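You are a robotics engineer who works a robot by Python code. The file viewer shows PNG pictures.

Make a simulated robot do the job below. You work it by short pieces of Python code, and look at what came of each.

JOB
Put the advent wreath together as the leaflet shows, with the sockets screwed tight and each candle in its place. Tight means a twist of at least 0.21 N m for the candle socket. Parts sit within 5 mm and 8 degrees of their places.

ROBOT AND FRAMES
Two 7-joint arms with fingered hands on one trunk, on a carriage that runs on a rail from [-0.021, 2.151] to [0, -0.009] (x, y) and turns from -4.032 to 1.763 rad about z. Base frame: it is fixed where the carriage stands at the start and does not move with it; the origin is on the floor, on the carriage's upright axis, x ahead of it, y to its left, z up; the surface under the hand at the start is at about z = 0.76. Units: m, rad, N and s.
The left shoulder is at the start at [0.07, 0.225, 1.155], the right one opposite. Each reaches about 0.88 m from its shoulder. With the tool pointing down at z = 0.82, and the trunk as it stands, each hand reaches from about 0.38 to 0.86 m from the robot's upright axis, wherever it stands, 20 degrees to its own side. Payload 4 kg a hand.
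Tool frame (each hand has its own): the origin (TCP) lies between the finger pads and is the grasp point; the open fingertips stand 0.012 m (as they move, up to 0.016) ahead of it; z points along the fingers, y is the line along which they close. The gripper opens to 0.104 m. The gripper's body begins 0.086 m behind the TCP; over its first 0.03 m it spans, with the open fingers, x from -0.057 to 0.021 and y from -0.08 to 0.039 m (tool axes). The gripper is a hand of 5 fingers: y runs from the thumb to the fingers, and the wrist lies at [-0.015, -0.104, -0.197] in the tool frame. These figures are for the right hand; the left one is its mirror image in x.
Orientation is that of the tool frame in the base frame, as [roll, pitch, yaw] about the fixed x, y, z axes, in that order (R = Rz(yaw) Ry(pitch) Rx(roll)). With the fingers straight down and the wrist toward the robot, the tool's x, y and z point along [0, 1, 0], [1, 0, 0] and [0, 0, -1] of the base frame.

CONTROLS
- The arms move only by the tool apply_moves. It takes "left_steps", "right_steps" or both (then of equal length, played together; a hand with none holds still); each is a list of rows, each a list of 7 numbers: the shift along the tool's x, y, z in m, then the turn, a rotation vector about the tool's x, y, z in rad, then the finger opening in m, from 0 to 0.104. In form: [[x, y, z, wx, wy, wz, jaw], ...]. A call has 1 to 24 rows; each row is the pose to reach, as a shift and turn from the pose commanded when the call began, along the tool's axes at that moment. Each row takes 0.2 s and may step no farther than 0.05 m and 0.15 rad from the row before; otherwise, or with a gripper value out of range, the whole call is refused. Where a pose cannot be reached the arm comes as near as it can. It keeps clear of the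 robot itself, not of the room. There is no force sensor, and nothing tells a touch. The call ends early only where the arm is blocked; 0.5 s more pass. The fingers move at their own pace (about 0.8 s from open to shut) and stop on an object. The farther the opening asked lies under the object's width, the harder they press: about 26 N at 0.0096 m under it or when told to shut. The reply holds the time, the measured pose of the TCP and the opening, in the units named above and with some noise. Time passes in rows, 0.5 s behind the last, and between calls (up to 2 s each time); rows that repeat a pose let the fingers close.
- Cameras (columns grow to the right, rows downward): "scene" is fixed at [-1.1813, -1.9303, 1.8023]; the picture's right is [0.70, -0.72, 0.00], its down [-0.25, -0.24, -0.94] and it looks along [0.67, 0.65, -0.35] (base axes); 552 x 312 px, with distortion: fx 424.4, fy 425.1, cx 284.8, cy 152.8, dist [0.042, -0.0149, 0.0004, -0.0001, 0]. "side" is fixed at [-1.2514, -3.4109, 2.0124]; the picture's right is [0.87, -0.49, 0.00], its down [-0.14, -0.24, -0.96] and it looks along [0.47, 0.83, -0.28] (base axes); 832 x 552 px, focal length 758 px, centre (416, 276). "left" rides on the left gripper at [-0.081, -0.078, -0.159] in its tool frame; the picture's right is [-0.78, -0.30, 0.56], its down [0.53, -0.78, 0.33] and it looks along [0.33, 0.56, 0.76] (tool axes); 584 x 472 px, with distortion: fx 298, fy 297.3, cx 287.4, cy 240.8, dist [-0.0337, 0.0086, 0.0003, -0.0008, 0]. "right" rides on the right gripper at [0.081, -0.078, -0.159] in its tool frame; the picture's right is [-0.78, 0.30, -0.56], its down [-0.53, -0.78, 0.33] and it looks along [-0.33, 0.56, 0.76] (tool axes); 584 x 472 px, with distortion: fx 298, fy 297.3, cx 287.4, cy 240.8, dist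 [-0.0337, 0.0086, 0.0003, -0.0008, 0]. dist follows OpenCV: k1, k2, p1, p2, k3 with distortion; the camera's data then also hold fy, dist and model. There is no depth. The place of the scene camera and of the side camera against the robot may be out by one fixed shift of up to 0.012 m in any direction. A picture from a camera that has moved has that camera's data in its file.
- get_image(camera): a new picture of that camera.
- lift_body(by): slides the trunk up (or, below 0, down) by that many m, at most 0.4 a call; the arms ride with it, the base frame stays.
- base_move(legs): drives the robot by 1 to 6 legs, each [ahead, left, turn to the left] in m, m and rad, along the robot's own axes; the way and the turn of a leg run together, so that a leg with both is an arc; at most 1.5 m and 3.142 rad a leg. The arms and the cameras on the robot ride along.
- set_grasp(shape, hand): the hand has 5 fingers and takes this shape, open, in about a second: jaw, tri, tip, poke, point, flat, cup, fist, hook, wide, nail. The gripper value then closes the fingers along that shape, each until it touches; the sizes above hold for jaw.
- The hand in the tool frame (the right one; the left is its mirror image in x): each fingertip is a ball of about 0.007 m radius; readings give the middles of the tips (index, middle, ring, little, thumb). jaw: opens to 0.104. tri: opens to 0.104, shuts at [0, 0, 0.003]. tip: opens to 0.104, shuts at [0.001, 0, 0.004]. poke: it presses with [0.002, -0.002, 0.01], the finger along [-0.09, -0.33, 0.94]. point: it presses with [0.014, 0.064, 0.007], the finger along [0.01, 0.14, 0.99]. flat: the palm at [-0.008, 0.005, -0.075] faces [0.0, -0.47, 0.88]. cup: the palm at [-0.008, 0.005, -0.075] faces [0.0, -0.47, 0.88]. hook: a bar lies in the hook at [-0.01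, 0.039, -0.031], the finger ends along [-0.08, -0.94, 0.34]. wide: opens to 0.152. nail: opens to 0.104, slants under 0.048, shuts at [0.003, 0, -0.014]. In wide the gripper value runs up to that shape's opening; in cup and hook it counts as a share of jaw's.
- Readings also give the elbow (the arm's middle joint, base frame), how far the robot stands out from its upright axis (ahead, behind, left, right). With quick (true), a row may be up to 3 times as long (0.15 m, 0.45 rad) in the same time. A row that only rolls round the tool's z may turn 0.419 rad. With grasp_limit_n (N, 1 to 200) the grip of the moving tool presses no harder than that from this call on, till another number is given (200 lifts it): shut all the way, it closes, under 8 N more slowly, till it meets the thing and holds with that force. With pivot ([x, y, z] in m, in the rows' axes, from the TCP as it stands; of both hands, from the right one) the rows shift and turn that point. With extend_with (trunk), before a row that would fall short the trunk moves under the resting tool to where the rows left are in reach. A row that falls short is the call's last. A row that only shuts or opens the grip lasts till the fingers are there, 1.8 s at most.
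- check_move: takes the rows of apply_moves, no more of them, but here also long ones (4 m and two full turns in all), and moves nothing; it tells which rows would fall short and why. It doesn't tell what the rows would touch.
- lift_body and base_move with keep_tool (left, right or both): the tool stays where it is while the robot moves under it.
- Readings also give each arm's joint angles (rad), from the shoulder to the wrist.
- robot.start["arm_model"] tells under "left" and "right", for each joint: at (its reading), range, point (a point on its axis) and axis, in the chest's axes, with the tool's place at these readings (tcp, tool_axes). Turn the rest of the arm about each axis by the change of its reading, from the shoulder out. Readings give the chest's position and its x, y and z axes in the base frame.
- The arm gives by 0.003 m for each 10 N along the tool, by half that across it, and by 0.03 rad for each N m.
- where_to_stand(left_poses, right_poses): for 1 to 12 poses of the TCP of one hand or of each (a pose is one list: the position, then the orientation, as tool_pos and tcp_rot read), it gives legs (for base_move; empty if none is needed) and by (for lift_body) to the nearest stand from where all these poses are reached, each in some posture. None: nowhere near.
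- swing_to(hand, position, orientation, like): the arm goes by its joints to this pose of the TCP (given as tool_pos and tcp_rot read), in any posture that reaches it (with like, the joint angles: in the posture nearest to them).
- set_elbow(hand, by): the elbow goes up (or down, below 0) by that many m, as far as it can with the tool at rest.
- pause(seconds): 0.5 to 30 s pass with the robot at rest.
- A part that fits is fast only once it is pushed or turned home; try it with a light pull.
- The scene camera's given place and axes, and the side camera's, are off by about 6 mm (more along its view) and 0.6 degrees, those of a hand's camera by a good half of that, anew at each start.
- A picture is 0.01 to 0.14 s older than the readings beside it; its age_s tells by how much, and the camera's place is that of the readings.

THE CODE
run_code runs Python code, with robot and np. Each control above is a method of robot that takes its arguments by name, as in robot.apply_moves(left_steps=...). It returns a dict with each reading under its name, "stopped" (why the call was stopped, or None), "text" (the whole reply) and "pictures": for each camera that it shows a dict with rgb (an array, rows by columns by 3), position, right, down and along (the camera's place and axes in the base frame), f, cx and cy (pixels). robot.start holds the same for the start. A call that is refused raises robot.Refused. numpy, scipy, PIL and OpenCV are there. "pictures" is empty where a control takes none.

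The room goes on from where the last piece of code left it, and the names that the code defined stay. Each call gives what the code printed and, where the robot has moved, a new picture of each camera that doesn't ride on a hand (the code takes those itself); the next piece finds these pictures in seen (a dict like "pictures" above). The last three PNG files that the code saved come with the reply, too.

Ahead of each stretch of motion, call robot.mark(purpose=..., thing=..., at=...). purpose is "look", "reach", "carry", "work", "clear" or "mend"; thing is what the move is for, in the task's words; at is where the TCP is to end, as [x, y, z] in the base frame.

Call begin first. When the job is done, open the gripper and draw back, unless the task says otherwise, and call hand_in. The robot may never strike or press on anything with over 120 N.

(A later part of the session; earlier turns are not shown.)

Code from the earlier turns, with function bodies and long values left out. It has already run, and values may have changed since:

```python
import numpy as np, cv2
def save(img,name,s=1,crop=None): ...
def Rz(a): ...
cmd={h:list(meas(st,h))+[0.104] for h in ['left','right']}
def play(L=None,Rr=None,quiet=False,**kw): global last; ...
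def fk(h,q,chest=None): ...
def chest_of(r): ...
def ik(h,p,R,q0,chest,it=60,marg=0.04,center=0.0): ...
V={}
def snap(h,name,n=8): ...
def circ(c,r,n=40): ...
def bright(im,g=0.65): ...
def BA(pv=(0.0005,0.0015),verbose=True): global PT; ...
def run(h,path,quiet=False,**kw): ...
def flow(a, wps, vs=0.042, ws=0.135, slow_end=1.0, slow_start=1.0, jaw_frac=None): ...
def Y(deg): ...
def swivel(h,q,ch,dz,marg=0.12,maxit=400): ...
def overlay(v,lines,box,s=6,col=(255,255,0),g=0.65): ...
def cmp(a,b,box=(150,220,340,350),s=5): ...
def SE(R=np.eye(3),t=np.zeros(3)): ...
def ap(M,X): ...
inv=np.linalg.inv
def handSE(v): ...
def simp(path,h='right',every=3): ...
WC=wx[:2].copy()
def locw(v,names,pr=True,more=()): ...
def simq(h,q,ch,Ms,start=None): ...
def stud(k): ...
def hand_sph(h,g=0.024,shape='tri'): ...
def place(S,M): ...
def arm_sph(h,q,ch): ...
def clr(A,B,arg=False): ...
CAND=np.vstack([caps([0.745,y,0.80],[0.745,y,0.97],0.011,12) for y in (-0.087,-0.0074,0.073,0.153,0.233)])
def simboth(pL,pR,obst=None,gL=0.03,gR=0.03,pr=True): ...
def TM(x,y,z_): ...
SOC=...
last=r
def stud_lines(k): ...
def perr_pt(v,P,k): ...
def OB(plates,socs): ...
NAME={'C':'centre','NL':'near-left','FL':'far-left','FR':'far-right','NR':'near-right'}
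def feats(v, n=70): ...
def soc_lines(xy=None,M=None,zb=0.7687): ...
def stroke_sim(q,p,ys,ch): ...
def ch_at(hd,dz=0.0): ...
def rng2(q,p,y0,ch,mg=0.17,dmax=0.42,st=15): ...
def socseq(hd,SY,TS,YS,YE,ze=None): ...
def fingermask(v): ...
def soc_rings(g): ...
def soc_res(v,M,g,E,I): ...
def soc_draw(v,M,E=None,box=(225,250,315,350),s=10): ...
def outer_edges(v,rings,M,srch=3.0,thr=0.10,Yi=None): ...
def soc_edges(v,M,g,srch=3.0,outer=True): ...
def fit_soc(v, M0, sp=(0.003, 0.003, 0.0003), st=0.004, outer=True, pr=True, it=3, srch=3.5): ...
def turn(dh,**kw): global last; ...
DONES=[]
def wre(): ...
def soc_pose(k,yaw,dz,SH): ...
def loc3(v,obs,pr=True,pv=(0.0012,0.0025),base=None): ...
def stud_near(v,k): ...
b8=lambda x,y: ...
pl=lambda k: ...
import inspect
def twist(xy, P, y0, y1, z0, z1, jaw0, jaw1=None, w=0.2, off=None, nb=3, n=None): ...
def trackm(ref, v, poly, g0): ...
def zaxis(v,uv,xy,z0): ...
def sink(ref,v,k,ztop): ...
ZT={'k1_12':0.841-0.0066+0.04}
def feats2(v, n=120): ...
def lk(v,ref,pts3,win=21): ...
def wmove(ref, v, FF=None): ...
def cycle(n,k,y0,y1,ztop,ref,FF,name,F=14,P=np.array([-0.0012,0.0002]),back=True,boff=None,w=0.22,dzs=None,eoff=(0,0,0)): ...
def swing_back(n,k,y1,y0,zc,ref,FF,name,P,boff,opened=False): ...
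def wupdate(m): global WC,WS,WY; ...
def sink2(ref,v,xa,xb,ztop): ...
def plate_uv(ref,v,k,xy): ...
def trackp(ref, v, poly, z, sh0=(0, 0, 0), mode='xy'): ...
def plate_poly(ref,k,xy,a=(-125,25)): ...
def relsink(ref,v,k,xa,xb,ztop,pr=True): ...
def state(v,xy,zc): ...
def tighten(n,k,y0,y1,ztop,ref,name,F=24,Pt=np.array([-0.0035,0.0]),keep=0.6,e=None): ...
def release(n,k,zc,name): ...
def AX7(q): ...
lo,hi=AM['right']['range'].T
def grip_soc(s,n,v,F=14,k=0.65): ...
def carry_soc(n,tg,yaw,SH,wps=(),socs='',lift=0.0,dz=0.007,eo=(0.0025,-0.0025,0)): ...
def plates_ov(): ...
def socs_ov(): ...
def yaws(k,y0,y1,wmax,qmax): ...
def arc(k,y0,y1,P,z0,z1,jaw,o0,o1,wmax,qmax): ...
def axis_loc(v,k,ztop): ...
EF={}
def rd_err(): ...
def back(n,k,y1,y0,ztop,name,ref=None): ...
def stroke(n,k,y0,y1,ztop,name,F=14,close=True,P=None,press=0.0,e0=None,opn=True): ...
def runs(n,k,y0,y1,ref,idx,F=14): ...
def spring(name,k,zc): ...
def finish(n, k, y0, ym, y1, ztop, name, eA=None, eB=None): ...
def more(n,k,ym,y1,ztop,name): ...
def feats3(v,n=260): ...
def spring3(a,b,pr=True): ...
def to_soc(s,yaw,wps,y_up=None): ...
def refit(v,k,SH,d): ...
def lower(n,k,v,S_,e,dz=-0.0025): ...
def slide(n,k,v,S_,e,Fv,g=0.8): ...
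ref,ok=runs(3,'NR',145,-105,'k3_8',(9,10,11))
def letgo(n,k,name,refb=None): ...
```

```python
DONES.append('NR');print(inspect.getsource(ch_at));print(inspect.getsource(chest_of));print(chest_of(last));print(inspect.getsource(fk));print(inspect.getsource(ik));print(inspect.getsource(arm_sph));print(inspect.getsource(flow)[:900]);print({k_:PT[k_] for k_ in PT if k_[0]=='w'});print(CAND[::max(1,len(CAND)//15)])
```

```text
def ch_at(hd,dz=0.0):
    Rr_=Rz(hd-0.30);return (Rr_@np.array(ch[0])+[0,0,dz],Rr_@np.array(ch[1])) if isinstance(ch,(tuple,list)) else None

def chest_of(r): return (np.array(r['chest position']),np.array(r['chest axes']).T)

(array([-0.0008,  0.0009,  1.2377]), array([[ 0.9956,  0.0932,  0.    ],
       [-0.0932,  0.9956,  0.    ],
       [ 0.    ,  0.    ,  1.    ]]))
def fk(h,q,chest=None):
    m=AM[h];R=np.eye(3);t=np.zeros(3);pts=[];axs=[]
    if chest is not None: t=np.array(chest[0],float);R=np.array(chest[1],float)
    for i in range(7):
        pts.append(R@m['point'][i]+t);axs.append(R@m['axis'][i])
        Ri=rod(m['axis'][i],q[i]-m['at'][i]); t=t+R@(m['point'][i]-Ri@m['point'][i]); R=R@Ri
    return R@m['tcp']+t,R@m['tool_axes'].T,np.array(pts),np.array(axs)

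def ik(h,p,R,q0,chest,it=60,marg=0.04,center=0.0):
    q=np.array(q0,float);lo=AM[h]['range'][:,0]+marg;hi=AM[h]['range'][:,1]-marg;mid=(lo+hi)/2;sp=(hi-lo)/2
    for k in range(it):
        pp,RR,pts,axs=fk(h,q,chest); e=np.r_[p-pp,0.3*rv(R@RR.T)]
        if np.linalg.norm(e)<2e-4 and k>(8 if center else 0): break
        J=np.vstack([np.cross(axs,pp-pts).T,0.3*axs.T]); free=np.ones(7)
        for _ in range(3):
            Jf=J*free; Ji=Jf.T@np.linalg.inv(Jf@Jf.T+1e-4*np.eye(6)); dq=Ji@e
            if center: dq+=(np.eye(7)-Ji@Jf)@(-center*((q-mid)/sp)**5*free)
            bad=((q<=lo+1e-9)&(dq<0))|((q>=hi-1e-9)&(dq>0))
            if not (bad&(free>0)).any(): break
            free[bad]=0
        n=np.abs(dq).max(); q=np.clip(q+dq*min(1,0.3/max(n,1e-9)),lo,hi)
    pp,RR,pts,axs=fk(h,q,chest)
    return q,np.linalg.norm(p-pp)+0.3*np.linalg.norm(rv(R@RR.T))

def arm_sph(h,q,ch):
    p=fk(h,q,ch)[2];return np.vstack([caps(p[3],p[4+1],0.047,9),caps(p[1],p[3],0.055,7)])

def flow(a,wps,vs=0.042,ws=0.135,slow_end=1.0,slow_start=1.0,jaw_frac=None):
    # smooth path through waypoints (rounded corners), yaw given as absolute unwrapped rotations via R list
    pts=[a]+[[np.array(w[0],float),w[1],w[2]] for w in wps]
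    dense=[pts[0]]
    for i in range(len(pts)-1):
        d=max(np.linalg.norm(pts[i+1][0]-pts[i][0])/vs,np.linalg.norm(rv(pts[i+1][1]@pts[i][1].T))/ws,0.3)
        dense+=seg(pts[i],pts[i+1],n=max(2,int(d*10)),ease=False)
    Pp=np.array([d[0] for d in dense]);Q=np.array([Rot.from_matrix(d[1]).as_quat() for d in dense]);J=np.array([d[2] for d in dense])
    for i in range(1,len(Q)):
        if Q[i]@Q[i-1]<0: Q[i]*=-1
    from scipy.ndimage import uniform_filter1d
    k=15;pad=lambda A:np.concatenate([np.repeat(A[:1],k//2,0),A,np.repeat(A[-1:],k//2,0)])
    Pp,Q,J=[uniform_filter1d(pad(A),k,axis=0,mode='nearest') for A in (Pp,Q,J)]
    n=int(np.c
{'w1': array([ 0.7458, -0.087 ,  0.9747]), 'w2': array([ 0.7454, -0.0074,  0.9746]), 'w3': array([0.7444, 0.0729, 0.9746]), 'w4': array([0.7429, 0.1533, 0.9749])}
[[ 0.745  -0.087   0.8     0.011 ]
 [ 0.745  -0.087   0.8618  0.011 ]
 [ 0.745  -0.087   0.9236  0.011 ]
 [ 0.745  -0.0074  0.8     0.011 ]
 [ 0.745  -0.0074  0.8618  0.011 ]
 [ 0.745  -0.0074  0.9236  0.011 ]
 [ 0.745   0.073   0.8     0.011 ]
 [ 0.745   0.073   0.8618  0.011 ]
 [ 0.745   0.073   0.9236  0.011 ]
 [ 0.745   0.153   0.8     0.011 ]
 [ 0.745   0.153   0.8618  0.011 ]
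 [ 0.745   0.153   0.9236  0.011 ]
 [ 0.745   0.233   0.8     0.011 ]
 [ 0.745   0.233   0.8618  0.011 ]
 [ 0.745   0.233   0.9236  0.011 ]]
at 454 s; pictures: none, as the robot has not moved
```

```python
def ch_hd(hd,dz=0.0):
    c_=chest_of(last);Rr_=Rz(hd-last['robot x, y, heading'][2]);return (Rr_@c_[0]+[0,0,dz],Rr_@c_[1])
CY=[-0.087,-0.0074,0.073,0.153,0.233]
qn=np.array(last['right_joint angles'])
for hd in (0.3,0.45,0.6):
    c_=ch_hd(hd);p_,R_,pts,_=fk('right',qn,c_);print('hd',hd,'shoulder',np.round(pts[1],3),'tcp',np.round(p_,3))
    for k_ in ('FR','C'):
        E_,mg,dq,qs,els=simq('right',qn,c_,[SE(Y(20),[*SOC['D'],0.85]),SE(Y(20),[*SOC['D'],0.80]),SE(Y(60),stud(k_)+[0,0,0.06]),SE(Y(60),stud(k_)+[0,0,0.025])])
        p=stud(k_)+[0,0,0.025];r_=rng2(qs[-1],p,60,c_,st=5,dmax=0.5,mg=0.22);ys=np.arange(r_[1][0],r_[0][0]-1,-5);o2=stroke_sim(r_[1][1],p,ys,c_)
        print('  ',k_,round(E_,4),round(mg,2),np.round(els[-1],2),'range',r_[0][0],r_[1][0],'max rate %.2f'%(max(x[3] for x in o2)/np.radians(5)),'q4 ends',round(r_[0][1][3],2),round(r_[1][1][3],2))
    for y_ in CY:
        s=''
        for yaw in (0,20,40,60):
            out=[]
            for z_ in (0.94,0.99):
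                q_,e=ik('right',np.array([0.745,y_,z_]),Y(yaw),np.array([1.3,0.6,-1.5,1.2,1.0,-0.8,0.3]),c_,it=80,marg=0.1,center=0.05);out.append('%.2f'%q_[3] if e<0.001 else ' -- ')
            s+=' yaw %d q4 %s;'%(yaw,'/'.join(out))
        print('   candle y',y_,s)
    for k_ in NAME:
        s=''
        for yaw in (0,30,60):
            q_,e=ik('right',stud(k_)+[0,0,0.21],Y(yaw),np.array([1.3,1.2,-1.5,1.6,1.0,-0.8,0.3]),c_,it=80,marg=0.1,center=0.05);s+=' yaw %d m %.2f q4 %.2f q6 %.2f;'%(yaw,np.minimum(q_-lo,hi-q_).min(),q_[3],q_[5]) if e<0.001 else ' --;'
        print('   post',k_,s)
```

```text
hd 0.3 shoulder [ 0.132 -0.194  1.238] tcp [ 0.573 -0.267  0.864]
   FR 0.0002 0.15 [ 0.27 -0.51  1.22] range 60 60 max rate 0.00 q4 ends 1.01 1.01
   C 0.0003 0.46 [ 0.19 -0.53  1.22] range -115 165 max rate 3.08 q4 ends 1.73 1.22
   candle y -0.087  yaw 0 q4 1.42/1.46; yaw 20 q4 1.39/1.43; yaw 40 q4 1.29/1.32; yaw 60 q4 1.11/1.15;
   candle y -0.0074  yaw 0 q4 1.32/1.36; yaw 20 q4 1.32/1.35; yaw 40 q4 1.23/1.27; yaw 60 q4 1.07/1.11;
   candle y 0.073  yaw 0 q4 1.15/1.19; yaw 20 q4 1.17/1.21; yaw 40 q4 1.11/1.15; yaw 60 q4 0.94/0.99;
   candle y 0.153  yaw 0 q4 0.87/0.92; yaw 20 q4 0.94/0.99; yaw 40 q4 0.89/0.94; yaw 60 q4 0.71/0.77;
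   candle y 0.233  yaw 0 q4 0.19/0.38; yaw 20 q4 0.50/0.58; yaw 40 q4 0.46/0.55; yaw 60 q4  -- / -- ;
   post C  yaw 0 m 0.44 q4 2.07 q6 -0.98; yaw 30 m 0.58 q4 1.89 q6 -0.99; yaw 60 m 0.70 q4 1.66 q6 -1.25;
   post NL  yaw 0 m 0.11 q4 2.40 q6 -1.02; yaw 30 m 0.27 q4 2.24 q6 -0.86; yaw 60 m 0.47 q4 2.05 q6 -1.04;
   post FL  yaw 0 m 0.61 q4 1.90 q6 -1.02; yaw 30 m 0.79 q4 1.72 q6 -0.95; yaw 60 m 0.78 q4 1.48 q6 -1.19;
   post FR  yaw 0 m 0.65 q4 1.70 q6 -0.87; yaw 30 m 0.72 q4 1.47 q6 -1.03; yaw 60 m 0.62 q4 1.18 q6 -1.39;
   post NR  yaw 0 m 0.22 q4 2.16 q6 -0.76; yaw 30 m 0.30 q4 1.96 q6 -0.95; yaw 60 m 0.44 q4 1.76 q6 -1.26;
hd 0.45 shoulder [ 0.16  -0.172  1.238] tcp [ 0.607 -0.179  0.864]
   FR 0.0002 0.21 [ 0.27 -0.49  1.22] range -15 60 max rate 3.76 q4 ends 1.66 1.02
   C 0.0002 0.52 [ 0.19 -0.51  1.23] range -5 165 max rate 5.65 q4 ends 2.01 1.29
   candle y -0.087  yaw 0 q4 1.57/1.60; yaw 20 q4 1.53/1.57; yaw 40 q4 1.43/1.47; yaw 60 q4 1.27/1.31;
   candle y -0.0074  yaw 0 q4 1.49/1.52; yaw 20 q4 1.48/1.51; yaw 40 q4 1.40/1.43; yaw 60 q4 1.25/1.29;
   candle y 0.073  yaw 0 q4 1.34/1.38; yaw 20 q4 1.36/1.39; yaw 40 q4 1.30/1.34; yaw 60 q4 1.16/1.20;
   candle y 0.153  yaw 0 q4 1.12/1.16; yaw 20 q4 1.17/1.21; yaw 40 q4 1.13/1.17; yaw 60 q4 0.99/1.04;
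   candle y 0.233  yaw 0 q4 0.77/0.82; yaw 20 q4 0.87/0.92; yaw 40 q4 0.85/0.90; yaw 60 q4 0.70/0.76;
   post C  yaw 0 m 0.29 q4 2.09 q6 -0.89; yaw 30 m 0.34 q4 1.90 q6 -0.97; yaw 60 m 0.47 q4 1.68 q6 -1.27;
   post NL  --; yaw 30 m 0.24 q4 2.26 q6 -0.80; yaw 60 m 0.36 q4 2.07 q6 -1.05;
   post FL  yaw 0 m 0.56 q4 1.95 q6 -0.94; yaw 30 m 0.63 q4 1.77 q6 -0.90; yaw 60 m 0.72 q4 1.53 q6 -1.17;
   post FR  yaw 0 m 0.41 q4 1.71 q6 -0.80; yaw 30 m 0.50 q4 1.47 q6 -1.04; yaw 60 m 0.60 q4 1.19 q6 -1.40;
   post NR  --; --; yaw 60 m 0.22 q4 1.74 q6 -1.31;
hd 0.6 shoulder [ 0.184 -0.146  1.238] tcp [ 0.627 -0.086  0.864]
   FR 0.0003 0.31 [ 0.27 -0.47  1.21] range -5 70 max rate 1.39 q4 ends 1.58 0.88
   C 0.0002 0.34 [ 0.19 -0.49  1.24] range -5 160 max rate 1.57 q4 ends 2.0 1.31
   candle y -0.087  yaw 0 q4 1.68/1.72; yaw 20 q4 1.64/1.68; yaw 40 q4 1.54/1.58; yaw 60 q4 1.39/1.42;
   candle y -0.0074  yaw 0 q4 1.62/1.66; yaw 20 q4 1.61/1.64; yaw 40 q4 1.53/1.56; yaw 60 q4 1.39/1.42;
   candle y 0.073  yaw 0 q4 1.50/1.54; yaw 20 q4 1.51/1.55; yaw 40 q4 1.45/1.49; yaw 60 q4 1.32/1.36;
   candle y 0.153  yaw 0 q4 1.31/1.35; yaw 20 q4 1.35/1.39; yaw 40 q4 1.31/1.35; yaw 60 q4 1.19/1.23;
   candle y 0.233  yaw 0 q4 1.04/1.08; yaw 20 q4 1.12/1.16; yaw 40 q4 1.10/1.14; yaw 60 q4 0.98/1.02;
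   post C  yaw 0 m 0.10 q4 2.08 q6 -1.40; yaw 30 m 0.11 q4 1.88 q6 -0.98; yaw 60 m 0.25 q4 1.66 q6 -1.31;
   post NL  --; --; yaw 60 m 0.12 q4 2.06 q6 -1.09;
   post FL  yaw 0 m 0.36 q4 1.97 q6 -0.83; yaw 30 m 0.39 q4 1.78 q6 -0.87; yaw 60 m 0.51 q4 1.54 q6 -1.18;
   post FR  yaw 0 m 0.20 q4 1.68 q6 -0.75; yaw 30 m 0.30 q4 1.44 q6 -1.07; yaw 60 m 0.47 q4 1.16 q6 -1.44;
   post NR  --; --; --;
at 454 s; pictures: none, as the robot has not moved
```

```python
print(last['right_elbow'])
for hd in (-0.094,0.35):
  c_=ch_hd(hd)
  for dz in (0,-0.05,-0.10,-0.15):
    q1=swivel('right',qn,c_,dz)[0] if dz else qn
    for k_ in ('FR','C'):
        E_,mg,dq,qs,els=simq('right',q1,c_,[SE(Y(20),[*SOC['D'],0.85]),SE(Y(20),[*SOC['D'],0.80]),SE(Y(50),stud(k_)+[0,0,0.06]),SE(Y(50),stud(k_)+[0,0,0.025])])
        p=stud(k_)+[0,0,0.025];r_=rng2(qs[-1],p,50,c_,st=5,dmax=0.5,mg=0.22);ys=np.arange(r_[1][0],r_[0][0]-1,-5);o2=stroke_sim(r_[1][1],p,ys,c_)
        ok=[x[0] for x in o2 if x[1][3]>0.6]
        print(hd,dz,k_,round(E_,4),round(mg,2),np.round(els[-1],2),'range',min(ok),max(ok),'max rate %.2f'%(max(x[3] for x in o2)/np.radians(5)),'q3 min %.2f'%min(x[1][2] for x in o2))
```

```text
[0.1294, -0.5598, 1.1913]
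-0.094 0 FR 0.0003 0.53 [ 0.22 -0.52  1.17] range -135 65 max rate 2.87 q3 min -2.00
-0.094 0 C 0.0002 0.53 [ 0.16 -0.55  1.2 ] range -100 140 max rate 2.64 q3 min -1.99
-0.094 -0.05 FR 0.0002 0.53 [ 0.21 -0.51  1.13] range -110 65 max rate 2.21 q3 min -1.34
-0.094 -0.05 C 0.0002 0.53 [ 0.15 -0.54  1.16] range -75 120 max rate 2.10 q3 min -1.32
-0.094 -0.1 FR 0.0002 0.47 [ 0.21 -0.5   1.11] range -100 65 max rate 1.98 q3 min -0.98
-0.094 -0.1 C 0.0002 0.47 [ 0.14 -0.54  1.13] range -70 115 max rate 1.90 q3 min -1.01
-0.094 -0.15 FR 0.0002 0.42 [ 0.21 -0.5   1.1 ] range -95 65 max rate 1.88 q3 min -0.80
-0.094 -0.15 C 0.0001 0.42 [ 0.14 -0.53  1.11] range -65 110 max rate 1.77 q3 min -0.87
0.35 0 FR 0.0002 0.22 [ 0.25 -0.51  1.23] range -155 50 max rate 4.71 q3 min -2.21
0.35 0 C 0.0002 0.5 [ 0.17 -0.53  1.22] range -115 165 max rate 3.43 q3 min -2.24
0.35 -0.05 FR 0.0002 0.1 [ 0.25 -0.51  1.24] range 50 50 max rate 0.05 q3 min -1.70
0.35 -0.05 C 0.0002 0.33 [ 0.2  -0.52  1.28] range 5 170 max rate 2.40 q3 min -1.63
0.35 -0.1 FR 0.0003 0.1 [ 0.25 -0.51  1.24] range 50 50 max rate 0.05 q3 min -1.70
0.35 -0.1 C 0.0002 0.18 [ 0.21 -0.52  1.29] range 50 50 max rate 0.00 q3 min -1.46
0.35 -0.15 FR 0.0002 0.1 [ 0.25 -0.51  1.24] range 50 50 max rate 0.03 q3 min -1.70
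0.35 -0.15 C 0.0002 0.13 [ 0.22 -0.51  1.3 ] range 50 50 max rate 0.00 q3 min -1.41
at 454 s; pictures: none, as the robot has not moved
```

```python
pR=to_soc('D',25,[[np.array([0.50,-0.37,0.925]),Y(-35),0.046],[np.array([0.61,-0.20,0.905]),Y(10),0.046]])
o=simp(pR,every=3);oo=simboth(None,pR,OB([],'DE'));print(np.round(oo[:,2],3))
assert oo[1:,2].min()>0.003
robot.mark(purpose='reach',thing='candle socket 4',at=[*np.round(SOC['D'],3).tolist(),0.802])
r=run('right',pR);v='k4_1';snap('right',v,12)
M,E=fit_soc(v,TM(*SOC['D'],0.7687),st=0.001,sp=(0.003,0.003,0.00003));print(M[:3,3],ap(inv(handSE(v)),M[:3,3])*1e3)
save(np.hstack([overlay(v,[],(195,250,315,370),7),soc_draw(v,M,E,(195,250,315,370),7)]),'b.png');save(bright(V[v]['rgb']),'a.png',2)
```

```text
0 [ 1.22  1.27 -1.73  2.01  0.61 -1.39  1.98] [ 0.13 -0.56  1.19] 0.0001 m 0.50
3 [ 1.29  1.27 -1.69  2.07  0.67 -1.44  1.88] [ 0.13 -0.56  1.2 ] 0.0000 m 0.45
6 [ 1.35  1.11 -1.68  2.01  0.68 -1.31  1.61] [ 0.19 -0.54  1.2 ] 0.0000 m 0.50
9 [ 1.36  0.91 -1.69  1.87  0.72 -1.11  1.33] [ 0.24 -0.51  1.19] 0.0000 m 0.65
12 [ 1.38  0.69 -1.72  1.62  0.87 -0.87  0.96] [ 0.3  -0.45  1.18] 0.0000 m 0.85
15 [ 1.32  0.4  -1.76  1.25  1.05 -0.65  0.61] [ 0.35 -0.37  1.15] 0.0001 m 0.80
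16 [ 1.29  0.37 -1.76  1.22  1.04 -0.63  0.61] [ 0.35 -0.36  1.15] 0.0000 m 0.78
rows 17 arm-arm 0.317 (row 16) obst L 0.128 R 0.006 (row 0) ik err [0.0001 0.0001] marg [0.48 0.45] 
 qL [-0.21  1.2  -0.18  2.03 -0.17 -0.35 -0.05] qR [ 1.29  0.37 -1.76  1.22  1.04 -0.63  0.61] elbows [0.11 0.53 1.11] [ 0.35 -0.36  1.15]
[0.006 0.009 0.015 0.029 0.044 0.046 0.043 0.043 0.054 0.067 0.078 0.094 0.085 0.064 0.043 0.026 0.02 ]
right pos [ 0.6608 -0.106   0.8335] err mm [ 4.6 -0.9  1.5] rot err [-0.004 -0.002  0.002] gap 0.0469 q [1.304, 0.37, -1.765, 1.21, 1.061, -0.634, 0.59]
k4_1 fit d [-1.62 -0.37 -0.  ] tilt [-0.01  0.  ] n 47 21 med 0.19
[ 0.6565 -0.1079  0.7687] [ 0.3607 -3.5929 64.4469]
at 458 s; pictures: scene, side, b.png, a.png
```

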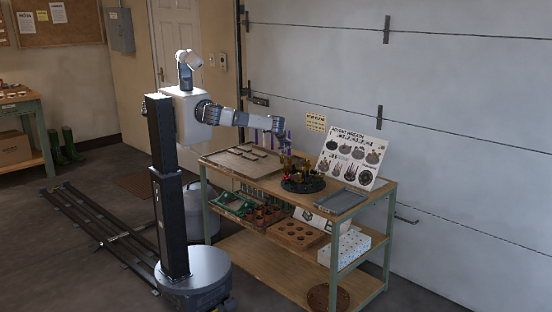

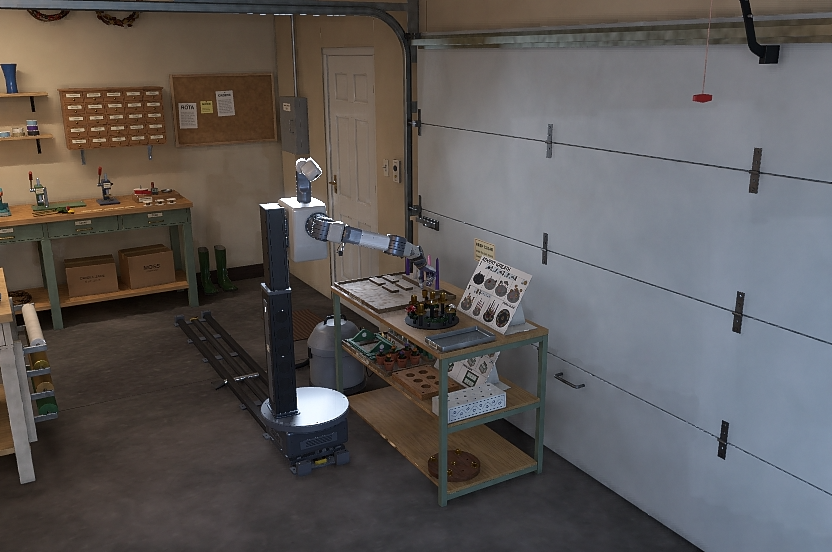

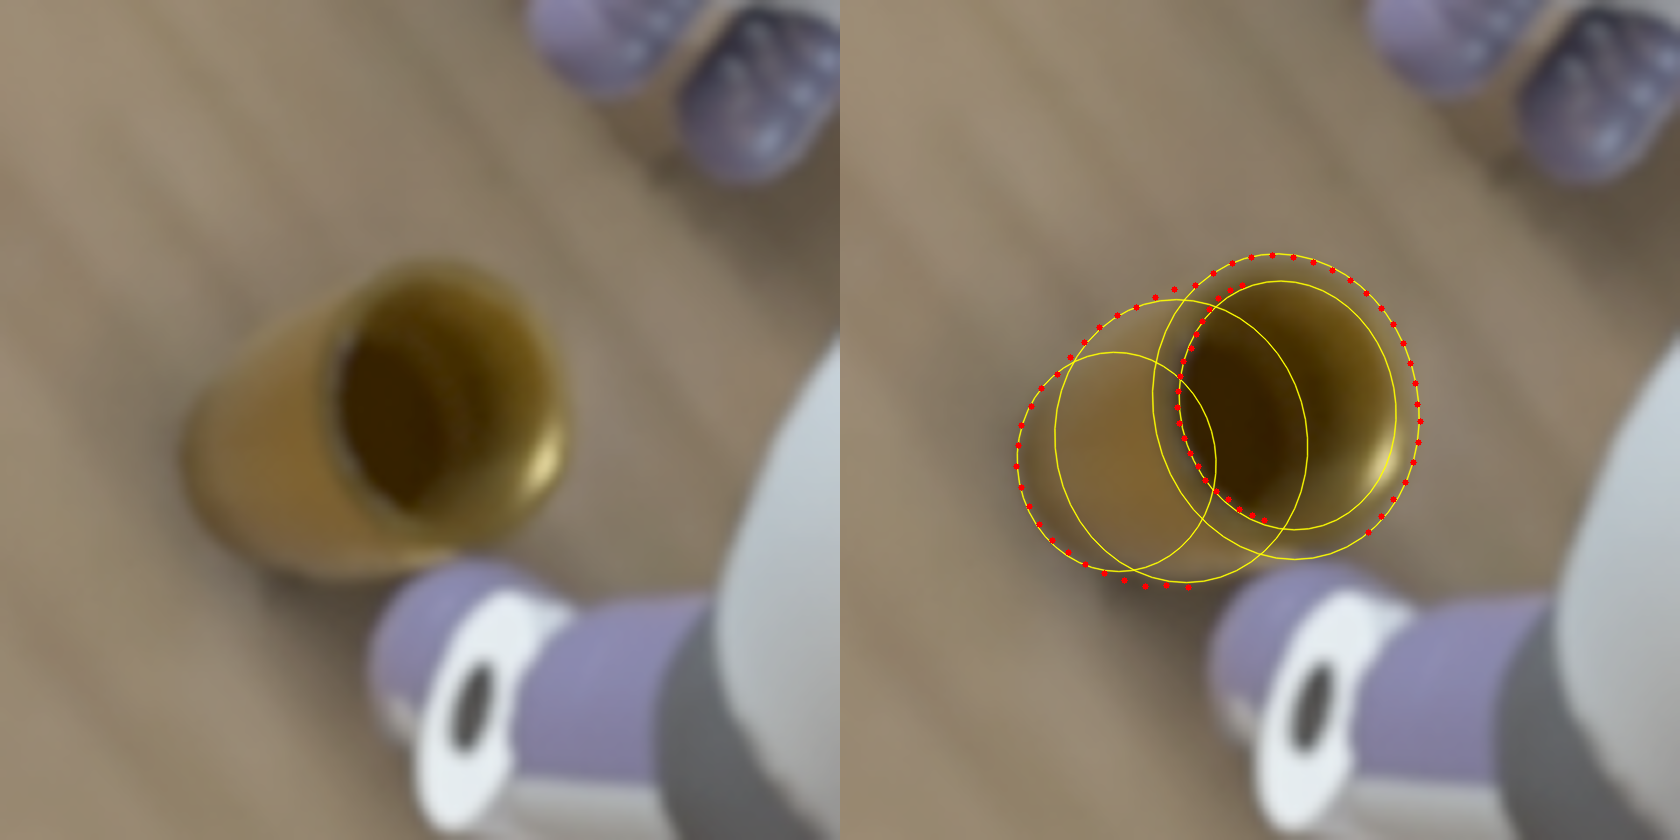

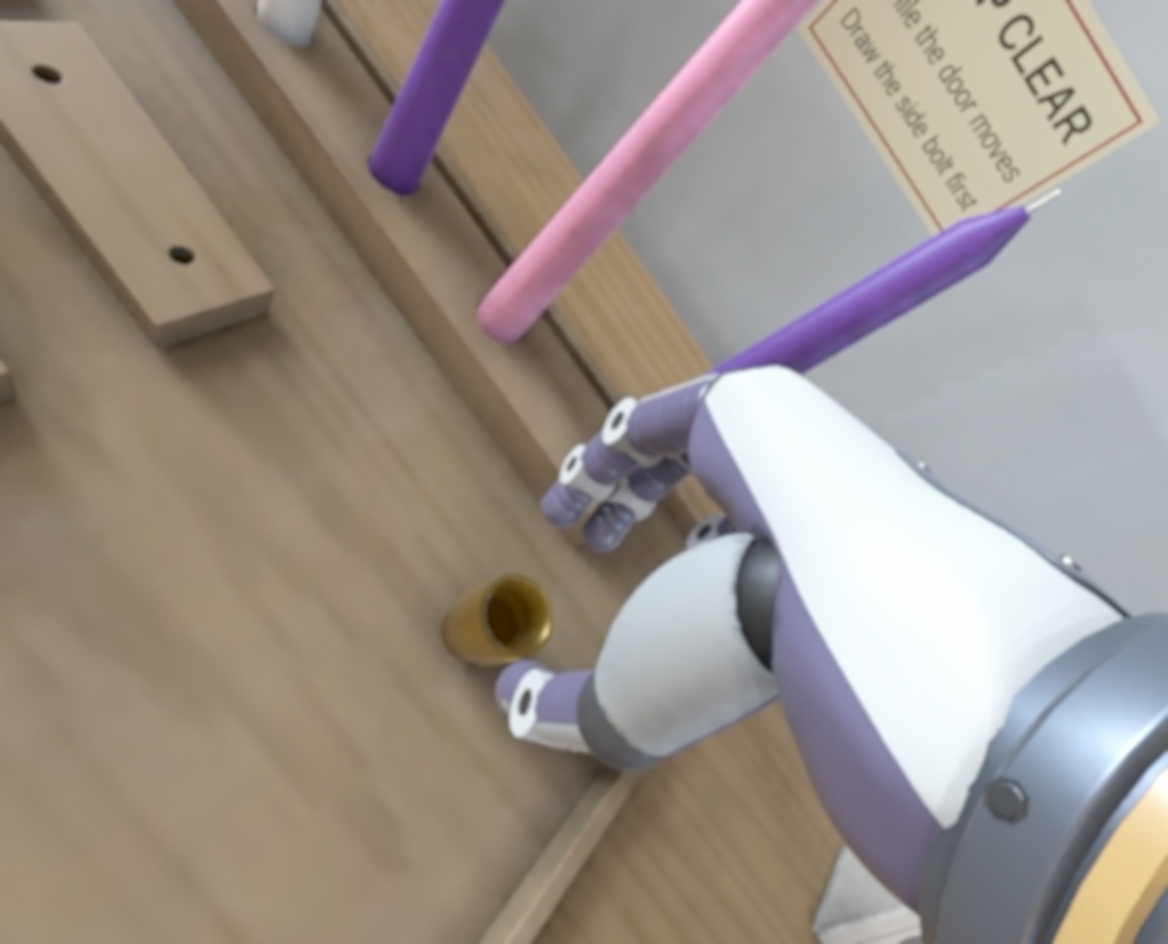

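```python
print(clr(place(hand_sph('right',0.03),SE(Y(25),[*SOC['D'],0.802])),OB([],'E')))
w,SH=grip_soc('D',4,'k4_1',k=0.95)
```

```text
0.022854964474129134
k4_1 fit d [-1.62 -0.37 -0.  ] tilt [-0.01  0.  ] n 47 21 med 0.19
right pos [ 0.6577 -0.1076  0.8036] err mm [ 4.7 -1.5  2.5] rot err [-0.004 -0.002  0.002] gap 0.0225 q [1.257, 0.351, -1.787, 1.159, 1.03, -0.578, 0.604]
[[0.0082, 0.0163, 0.0046], [-0.0083, 0.0154, 0.0035], [-0.0246, -0.0073, -0.0599], [-0.0364, -0.0068, -0.0662], [0.0, -0.0197, 0.0024]]
k4_2 fit d [ 0.75  0.66 -0.  ] tilt [-0.27 -0.47] n 27 16 med 0.29
foot in hand [ 0.48 -0.29 34.42] axis [ 0.25 -0.26]
at 461 s; pictures: scene, side, a.png
```

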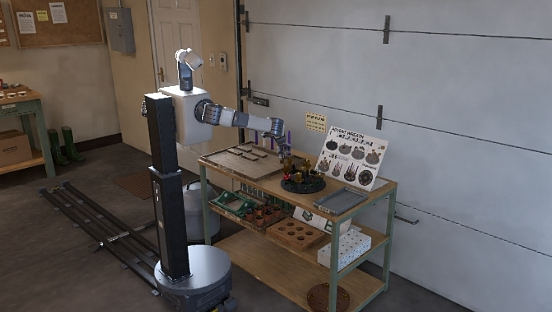

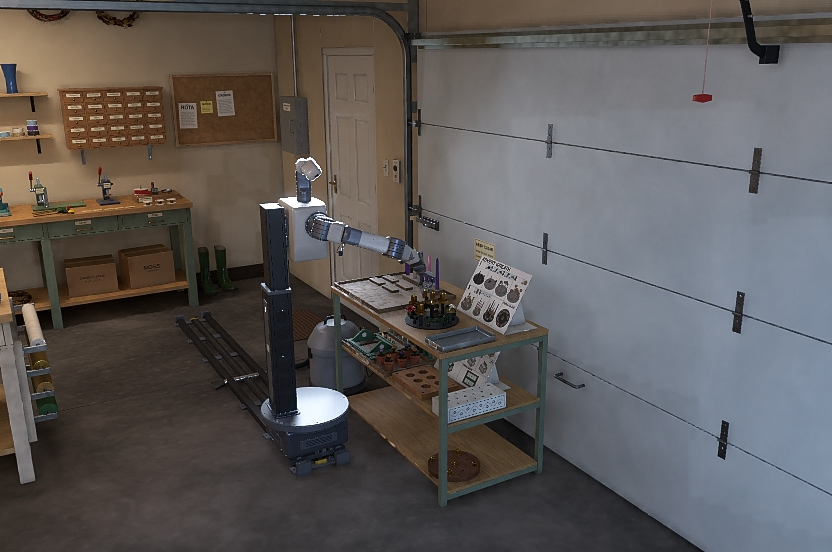

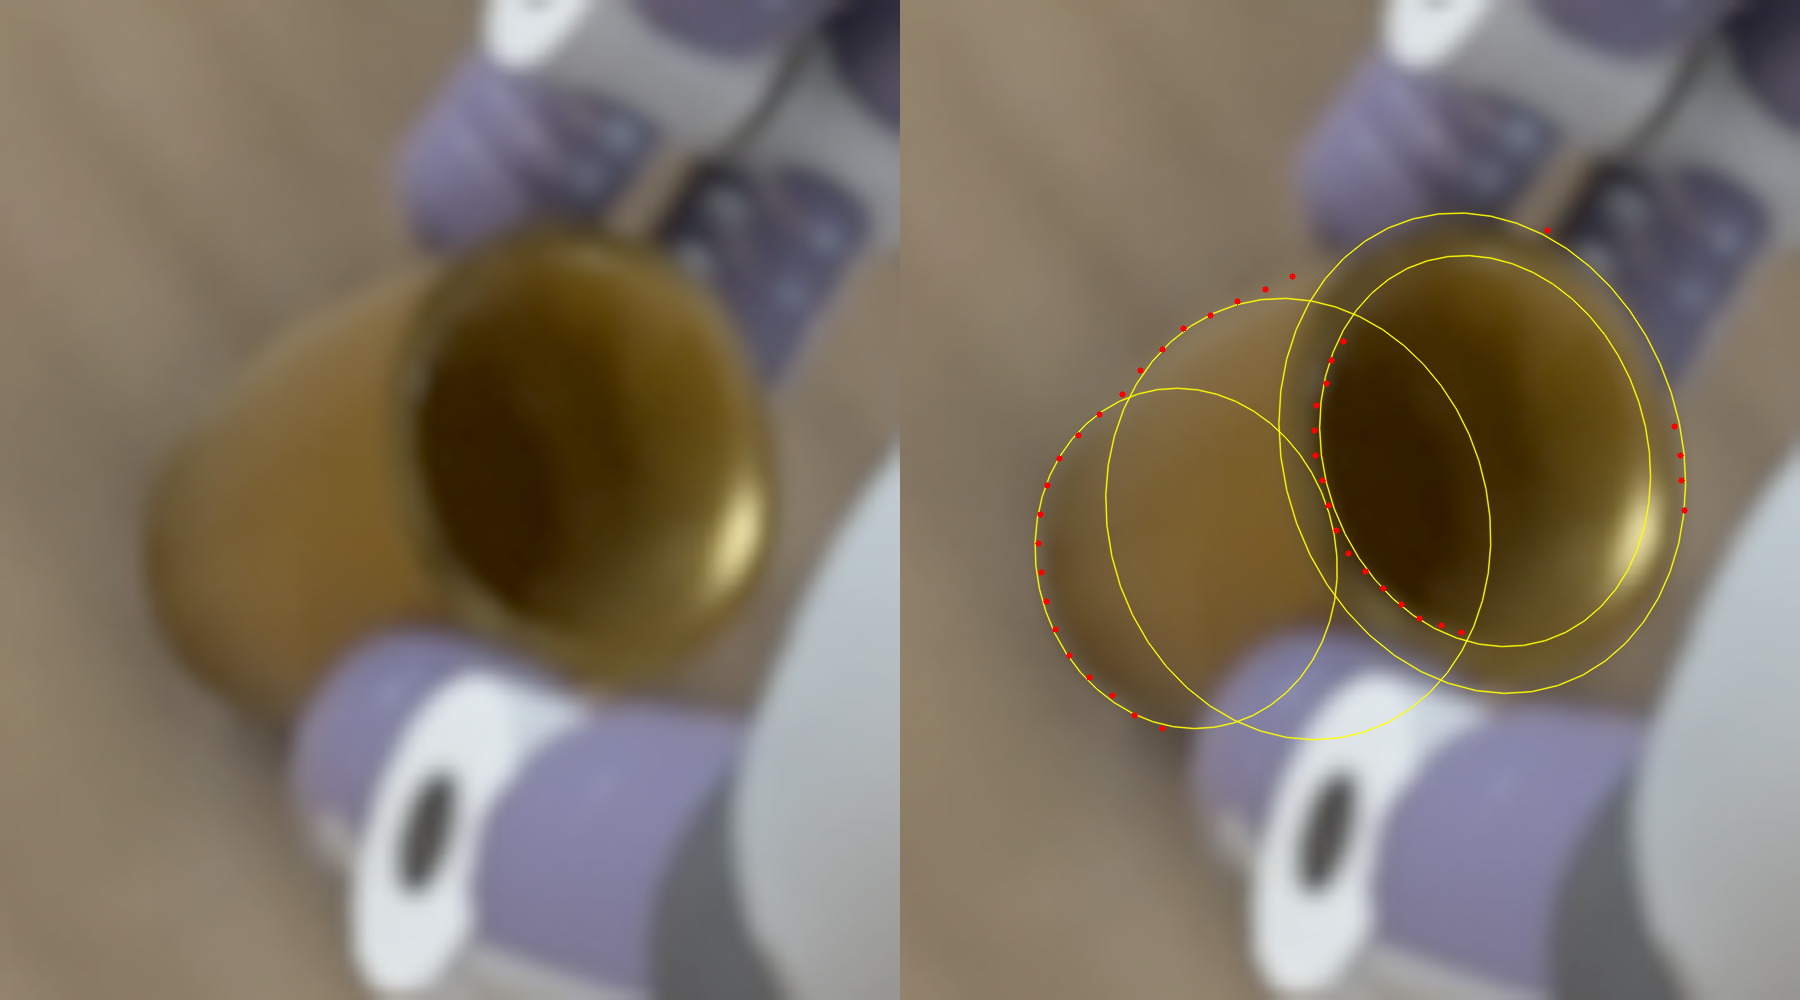

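```python
v=carry_soc(4,'FR',55,SH,[[np.array([0.615,-0.27,0.925]),Y(36),0.0],[np.array([0.575,-0.43,0.928]),Y(49),0.0]],'E',lift=0.065,dz=0.008,eo=(0.0035,-0.0035,0.0015))
locw(v,[]);perr_pt(v,SH[:3,3],'FR')
save(overlay(v,plates_ov()+socs_ov()+sum([stud_lines(j)[:1] for j in NAME],[])+[circ([*WC,0.766],0.1327,80)],(0,0,584,472),3),'a.png')
save(np.hstack([overlay(v,[],(205,250,315,360),8),overlay(v,soc_lines(M=handSE(v)@SH)+stud_lines('FR')+plates_ov(),(205,250,315,360),8)]),'b.png')
```

```text
rows 18 arm-arm 0.317 (row 0) obst L 0.128 R 0.032 (row 17) ik err [0.0001 0.0001] marg [0.48 0.64] 
 qL [-0.21  1.21 -0.17  2.03 -0.17 -0.34 -0.04] qR [ 1.23  0.98 -1.49  0.88  2.22 -1.1  -1.42] elbows [0.11 0.53 1.11] [ 0.22 -0.52  1.17]
[0.032 0.032 0.033 0.036 0.036 0.05  0.077 0.087 0.067 0.036 0.018 0.029 0.041 0.041 0.019 0.006 0.003 0.   ]
right pos [ 0.5635 -0.5092  0.8833] err mm [ 3.  -1.8  1.4] rot err [-0.001  0.001  0.004] gap 0.0199 q [1.197, 0.965, -1.422, 0.845, 2.18, -1.134, -1.419]
[[0.0082, 0.0163, 0.0046], [-0.0092, 0.0156, 0.0039], [-0.0254, -0.0041, -0.0663], [-0.037, -0.0059, -0.0711], [-0.0003, -0.0189, 0.0028]] [0.2179, -0.515, 1.1646]
k4_5 offset from stud top (mm) [-0.79  1.81  7.29] tilt [-0.04  0.07]
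k4_5 dv [-0.15  0.32  0.12 -1.24  0.5  -1.  ] res [] edge 26 0.16
k4_5 offset from stud top (mm) [-0.74  1.25  7.03] tilt [-0.02 -0.02]
at 465 s; pictures: scene, side, a.png, b.png
```

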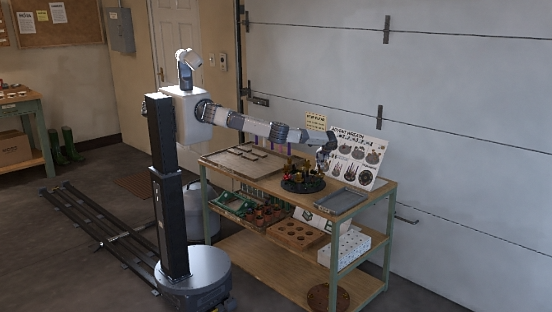

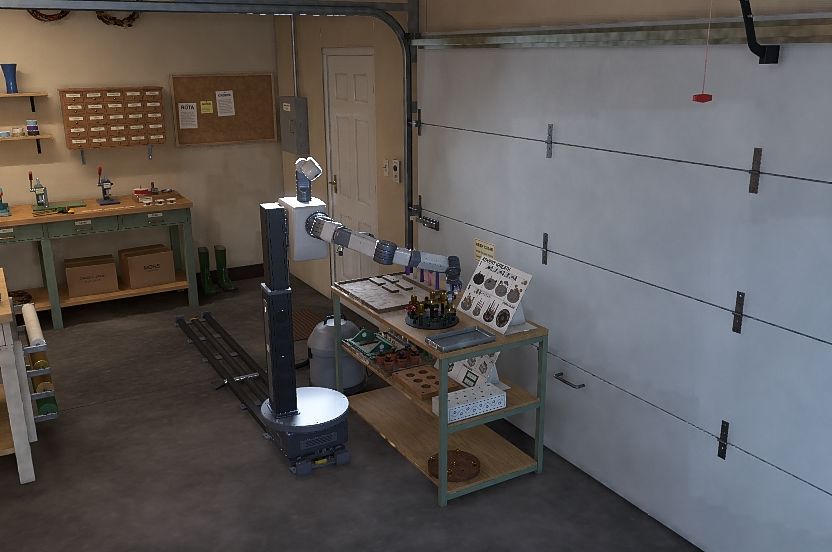

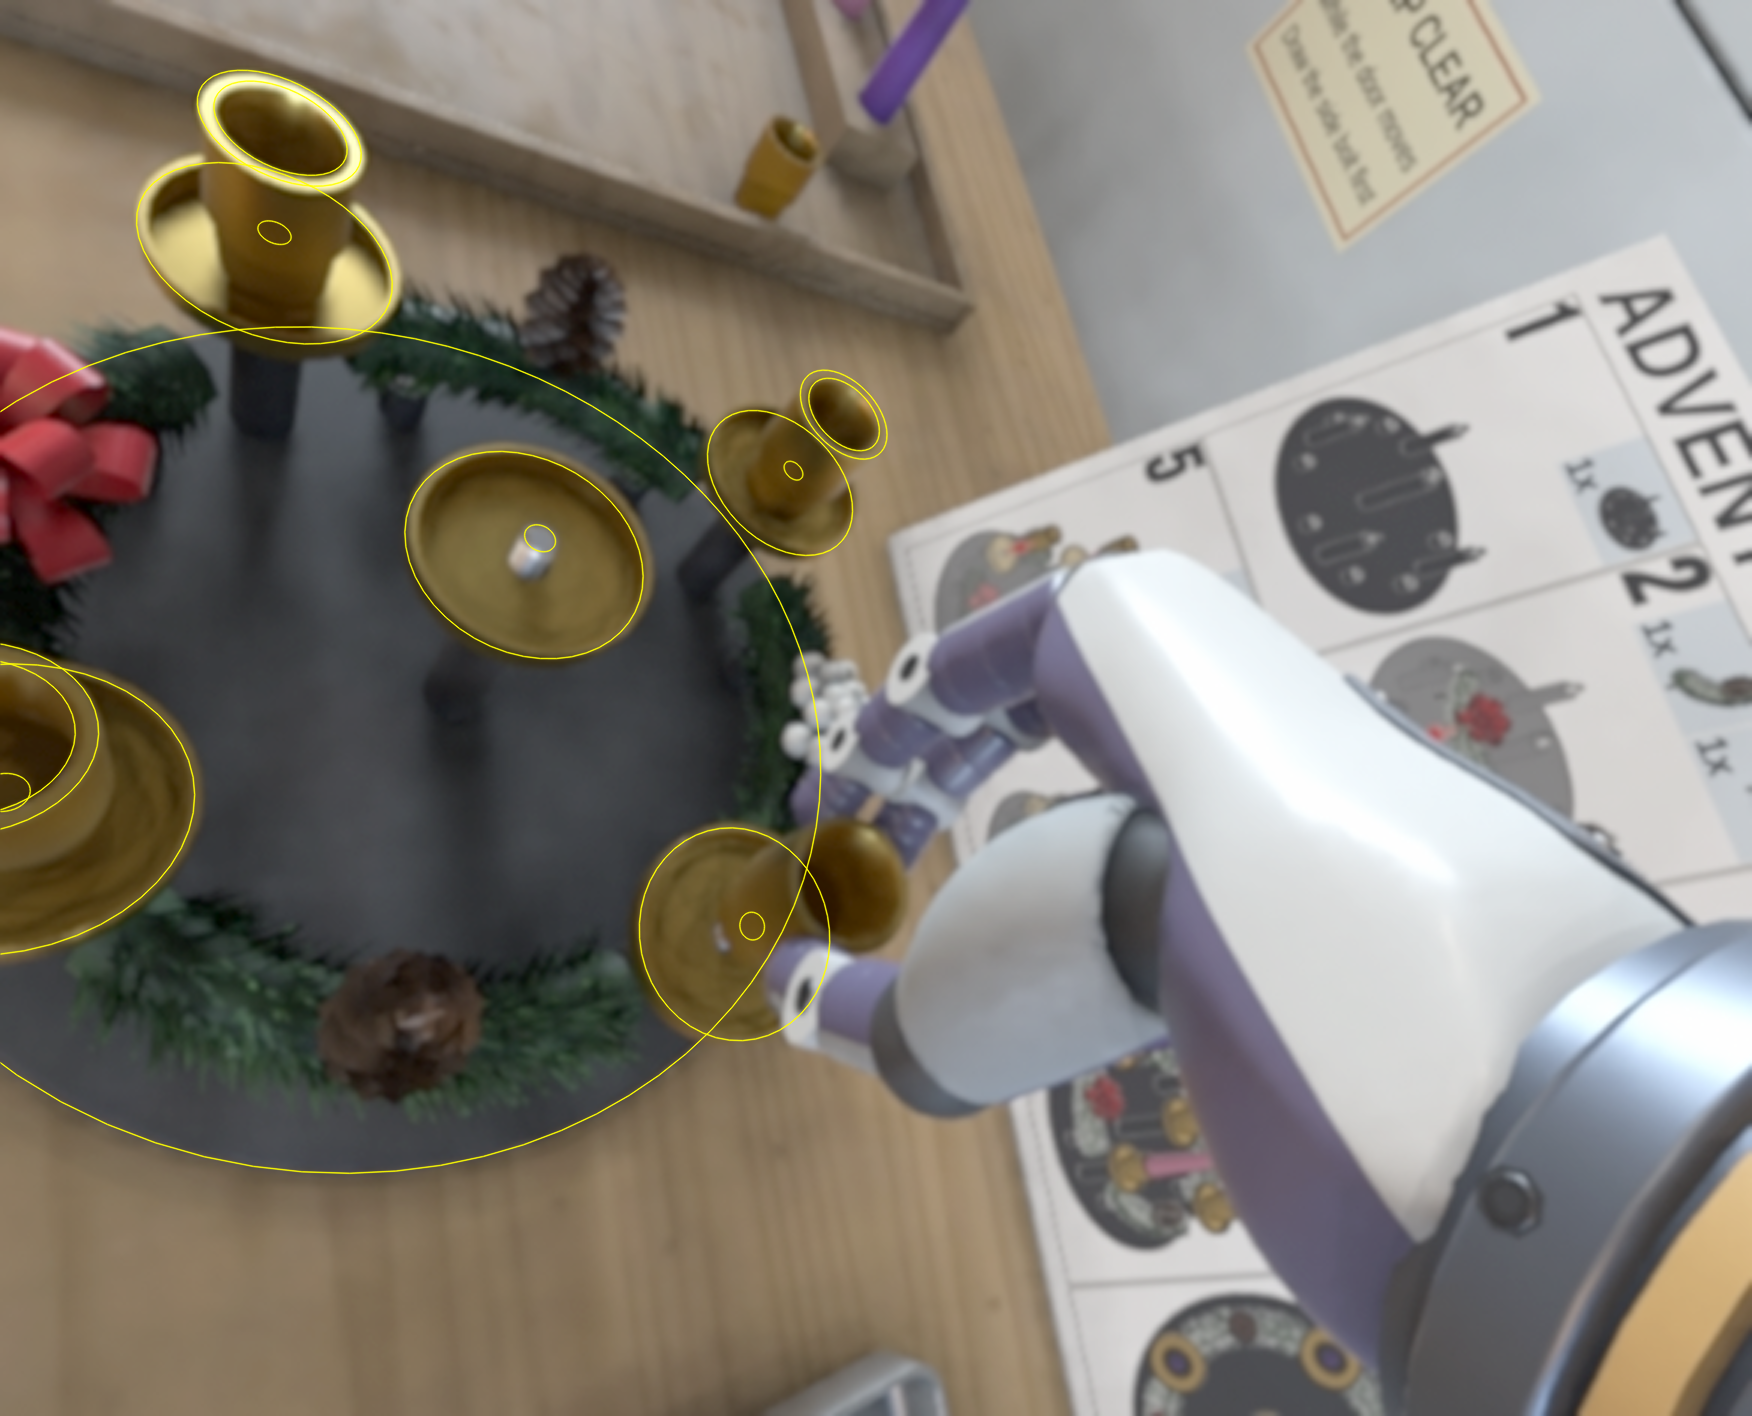

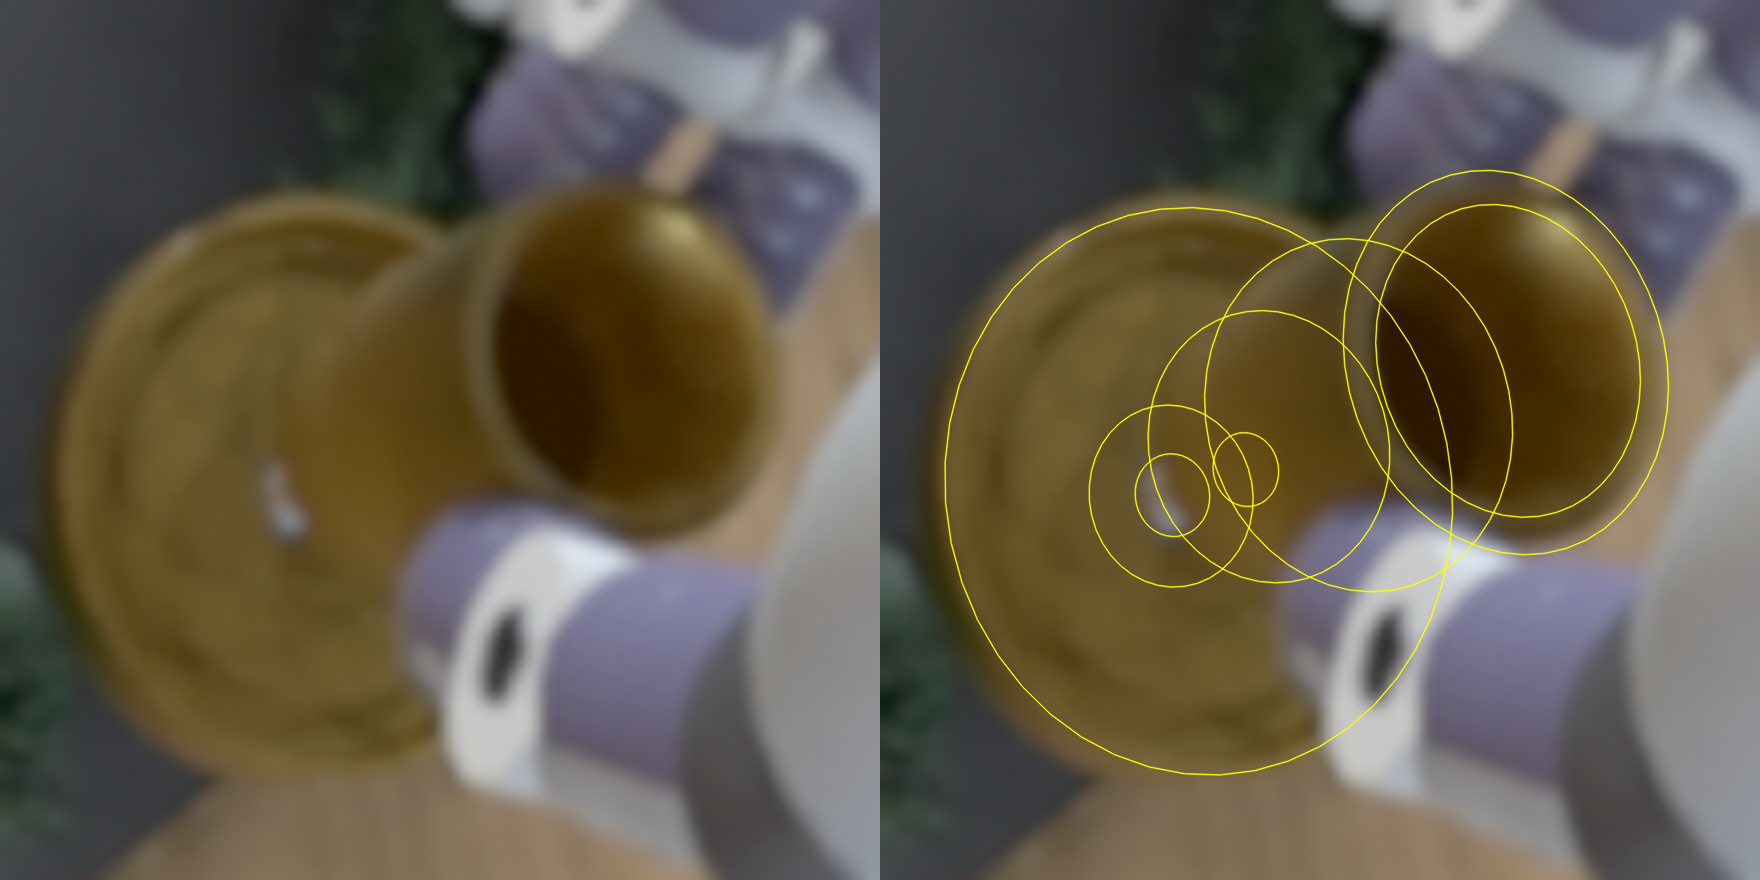

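```python
S_,e=refit(v,'FR',SH,(-0.3,-0.2))
if np.abs(e[:2]).max()<0.004: w,e2,Fv=lower(4,'FR',v,S_,e)
```

```text
k4_5 fit d [ 0.07  0.19 -0.01] tilt [-0.02 -0.01] n 11 15 med 0.17
foot in hand [ 0.612  -0.1361 34.4326] [ 0.2679 -0.2641]
k4_5 offset from stud top (mm) [-0.53  1.29  6.95] tilt [-0.04  0.01]
right pos [ 0.5634 -0.5102  0.8748] err mm [ 2.4 -1.5  2.3] rot err [-0.001  0.002  0.001] gap 0.0199 q [1.183, 0.949, -1.415, 0.817, 2.183, -1.133, -1.438]
k4_6 n 96 d [-1.11 -0.83 -0.06  0.87 -0.49  0.66] med res 0.2
k4_6 offset from stud top (mm) [ 0.15  0.39 -1.41] tilt [-0.07 -0.04]
[[0.0082, 0.0163, 0.0046], [-0.0092, 0.0156, 0.0039], [-0.0254, -0.0041, -0.0663], [-0.037, -0.0059, -0.0711], [-0.0003, -0.0189, 0.0028]]
at 466 s; pictures: scene, side, b.png, c.png
```

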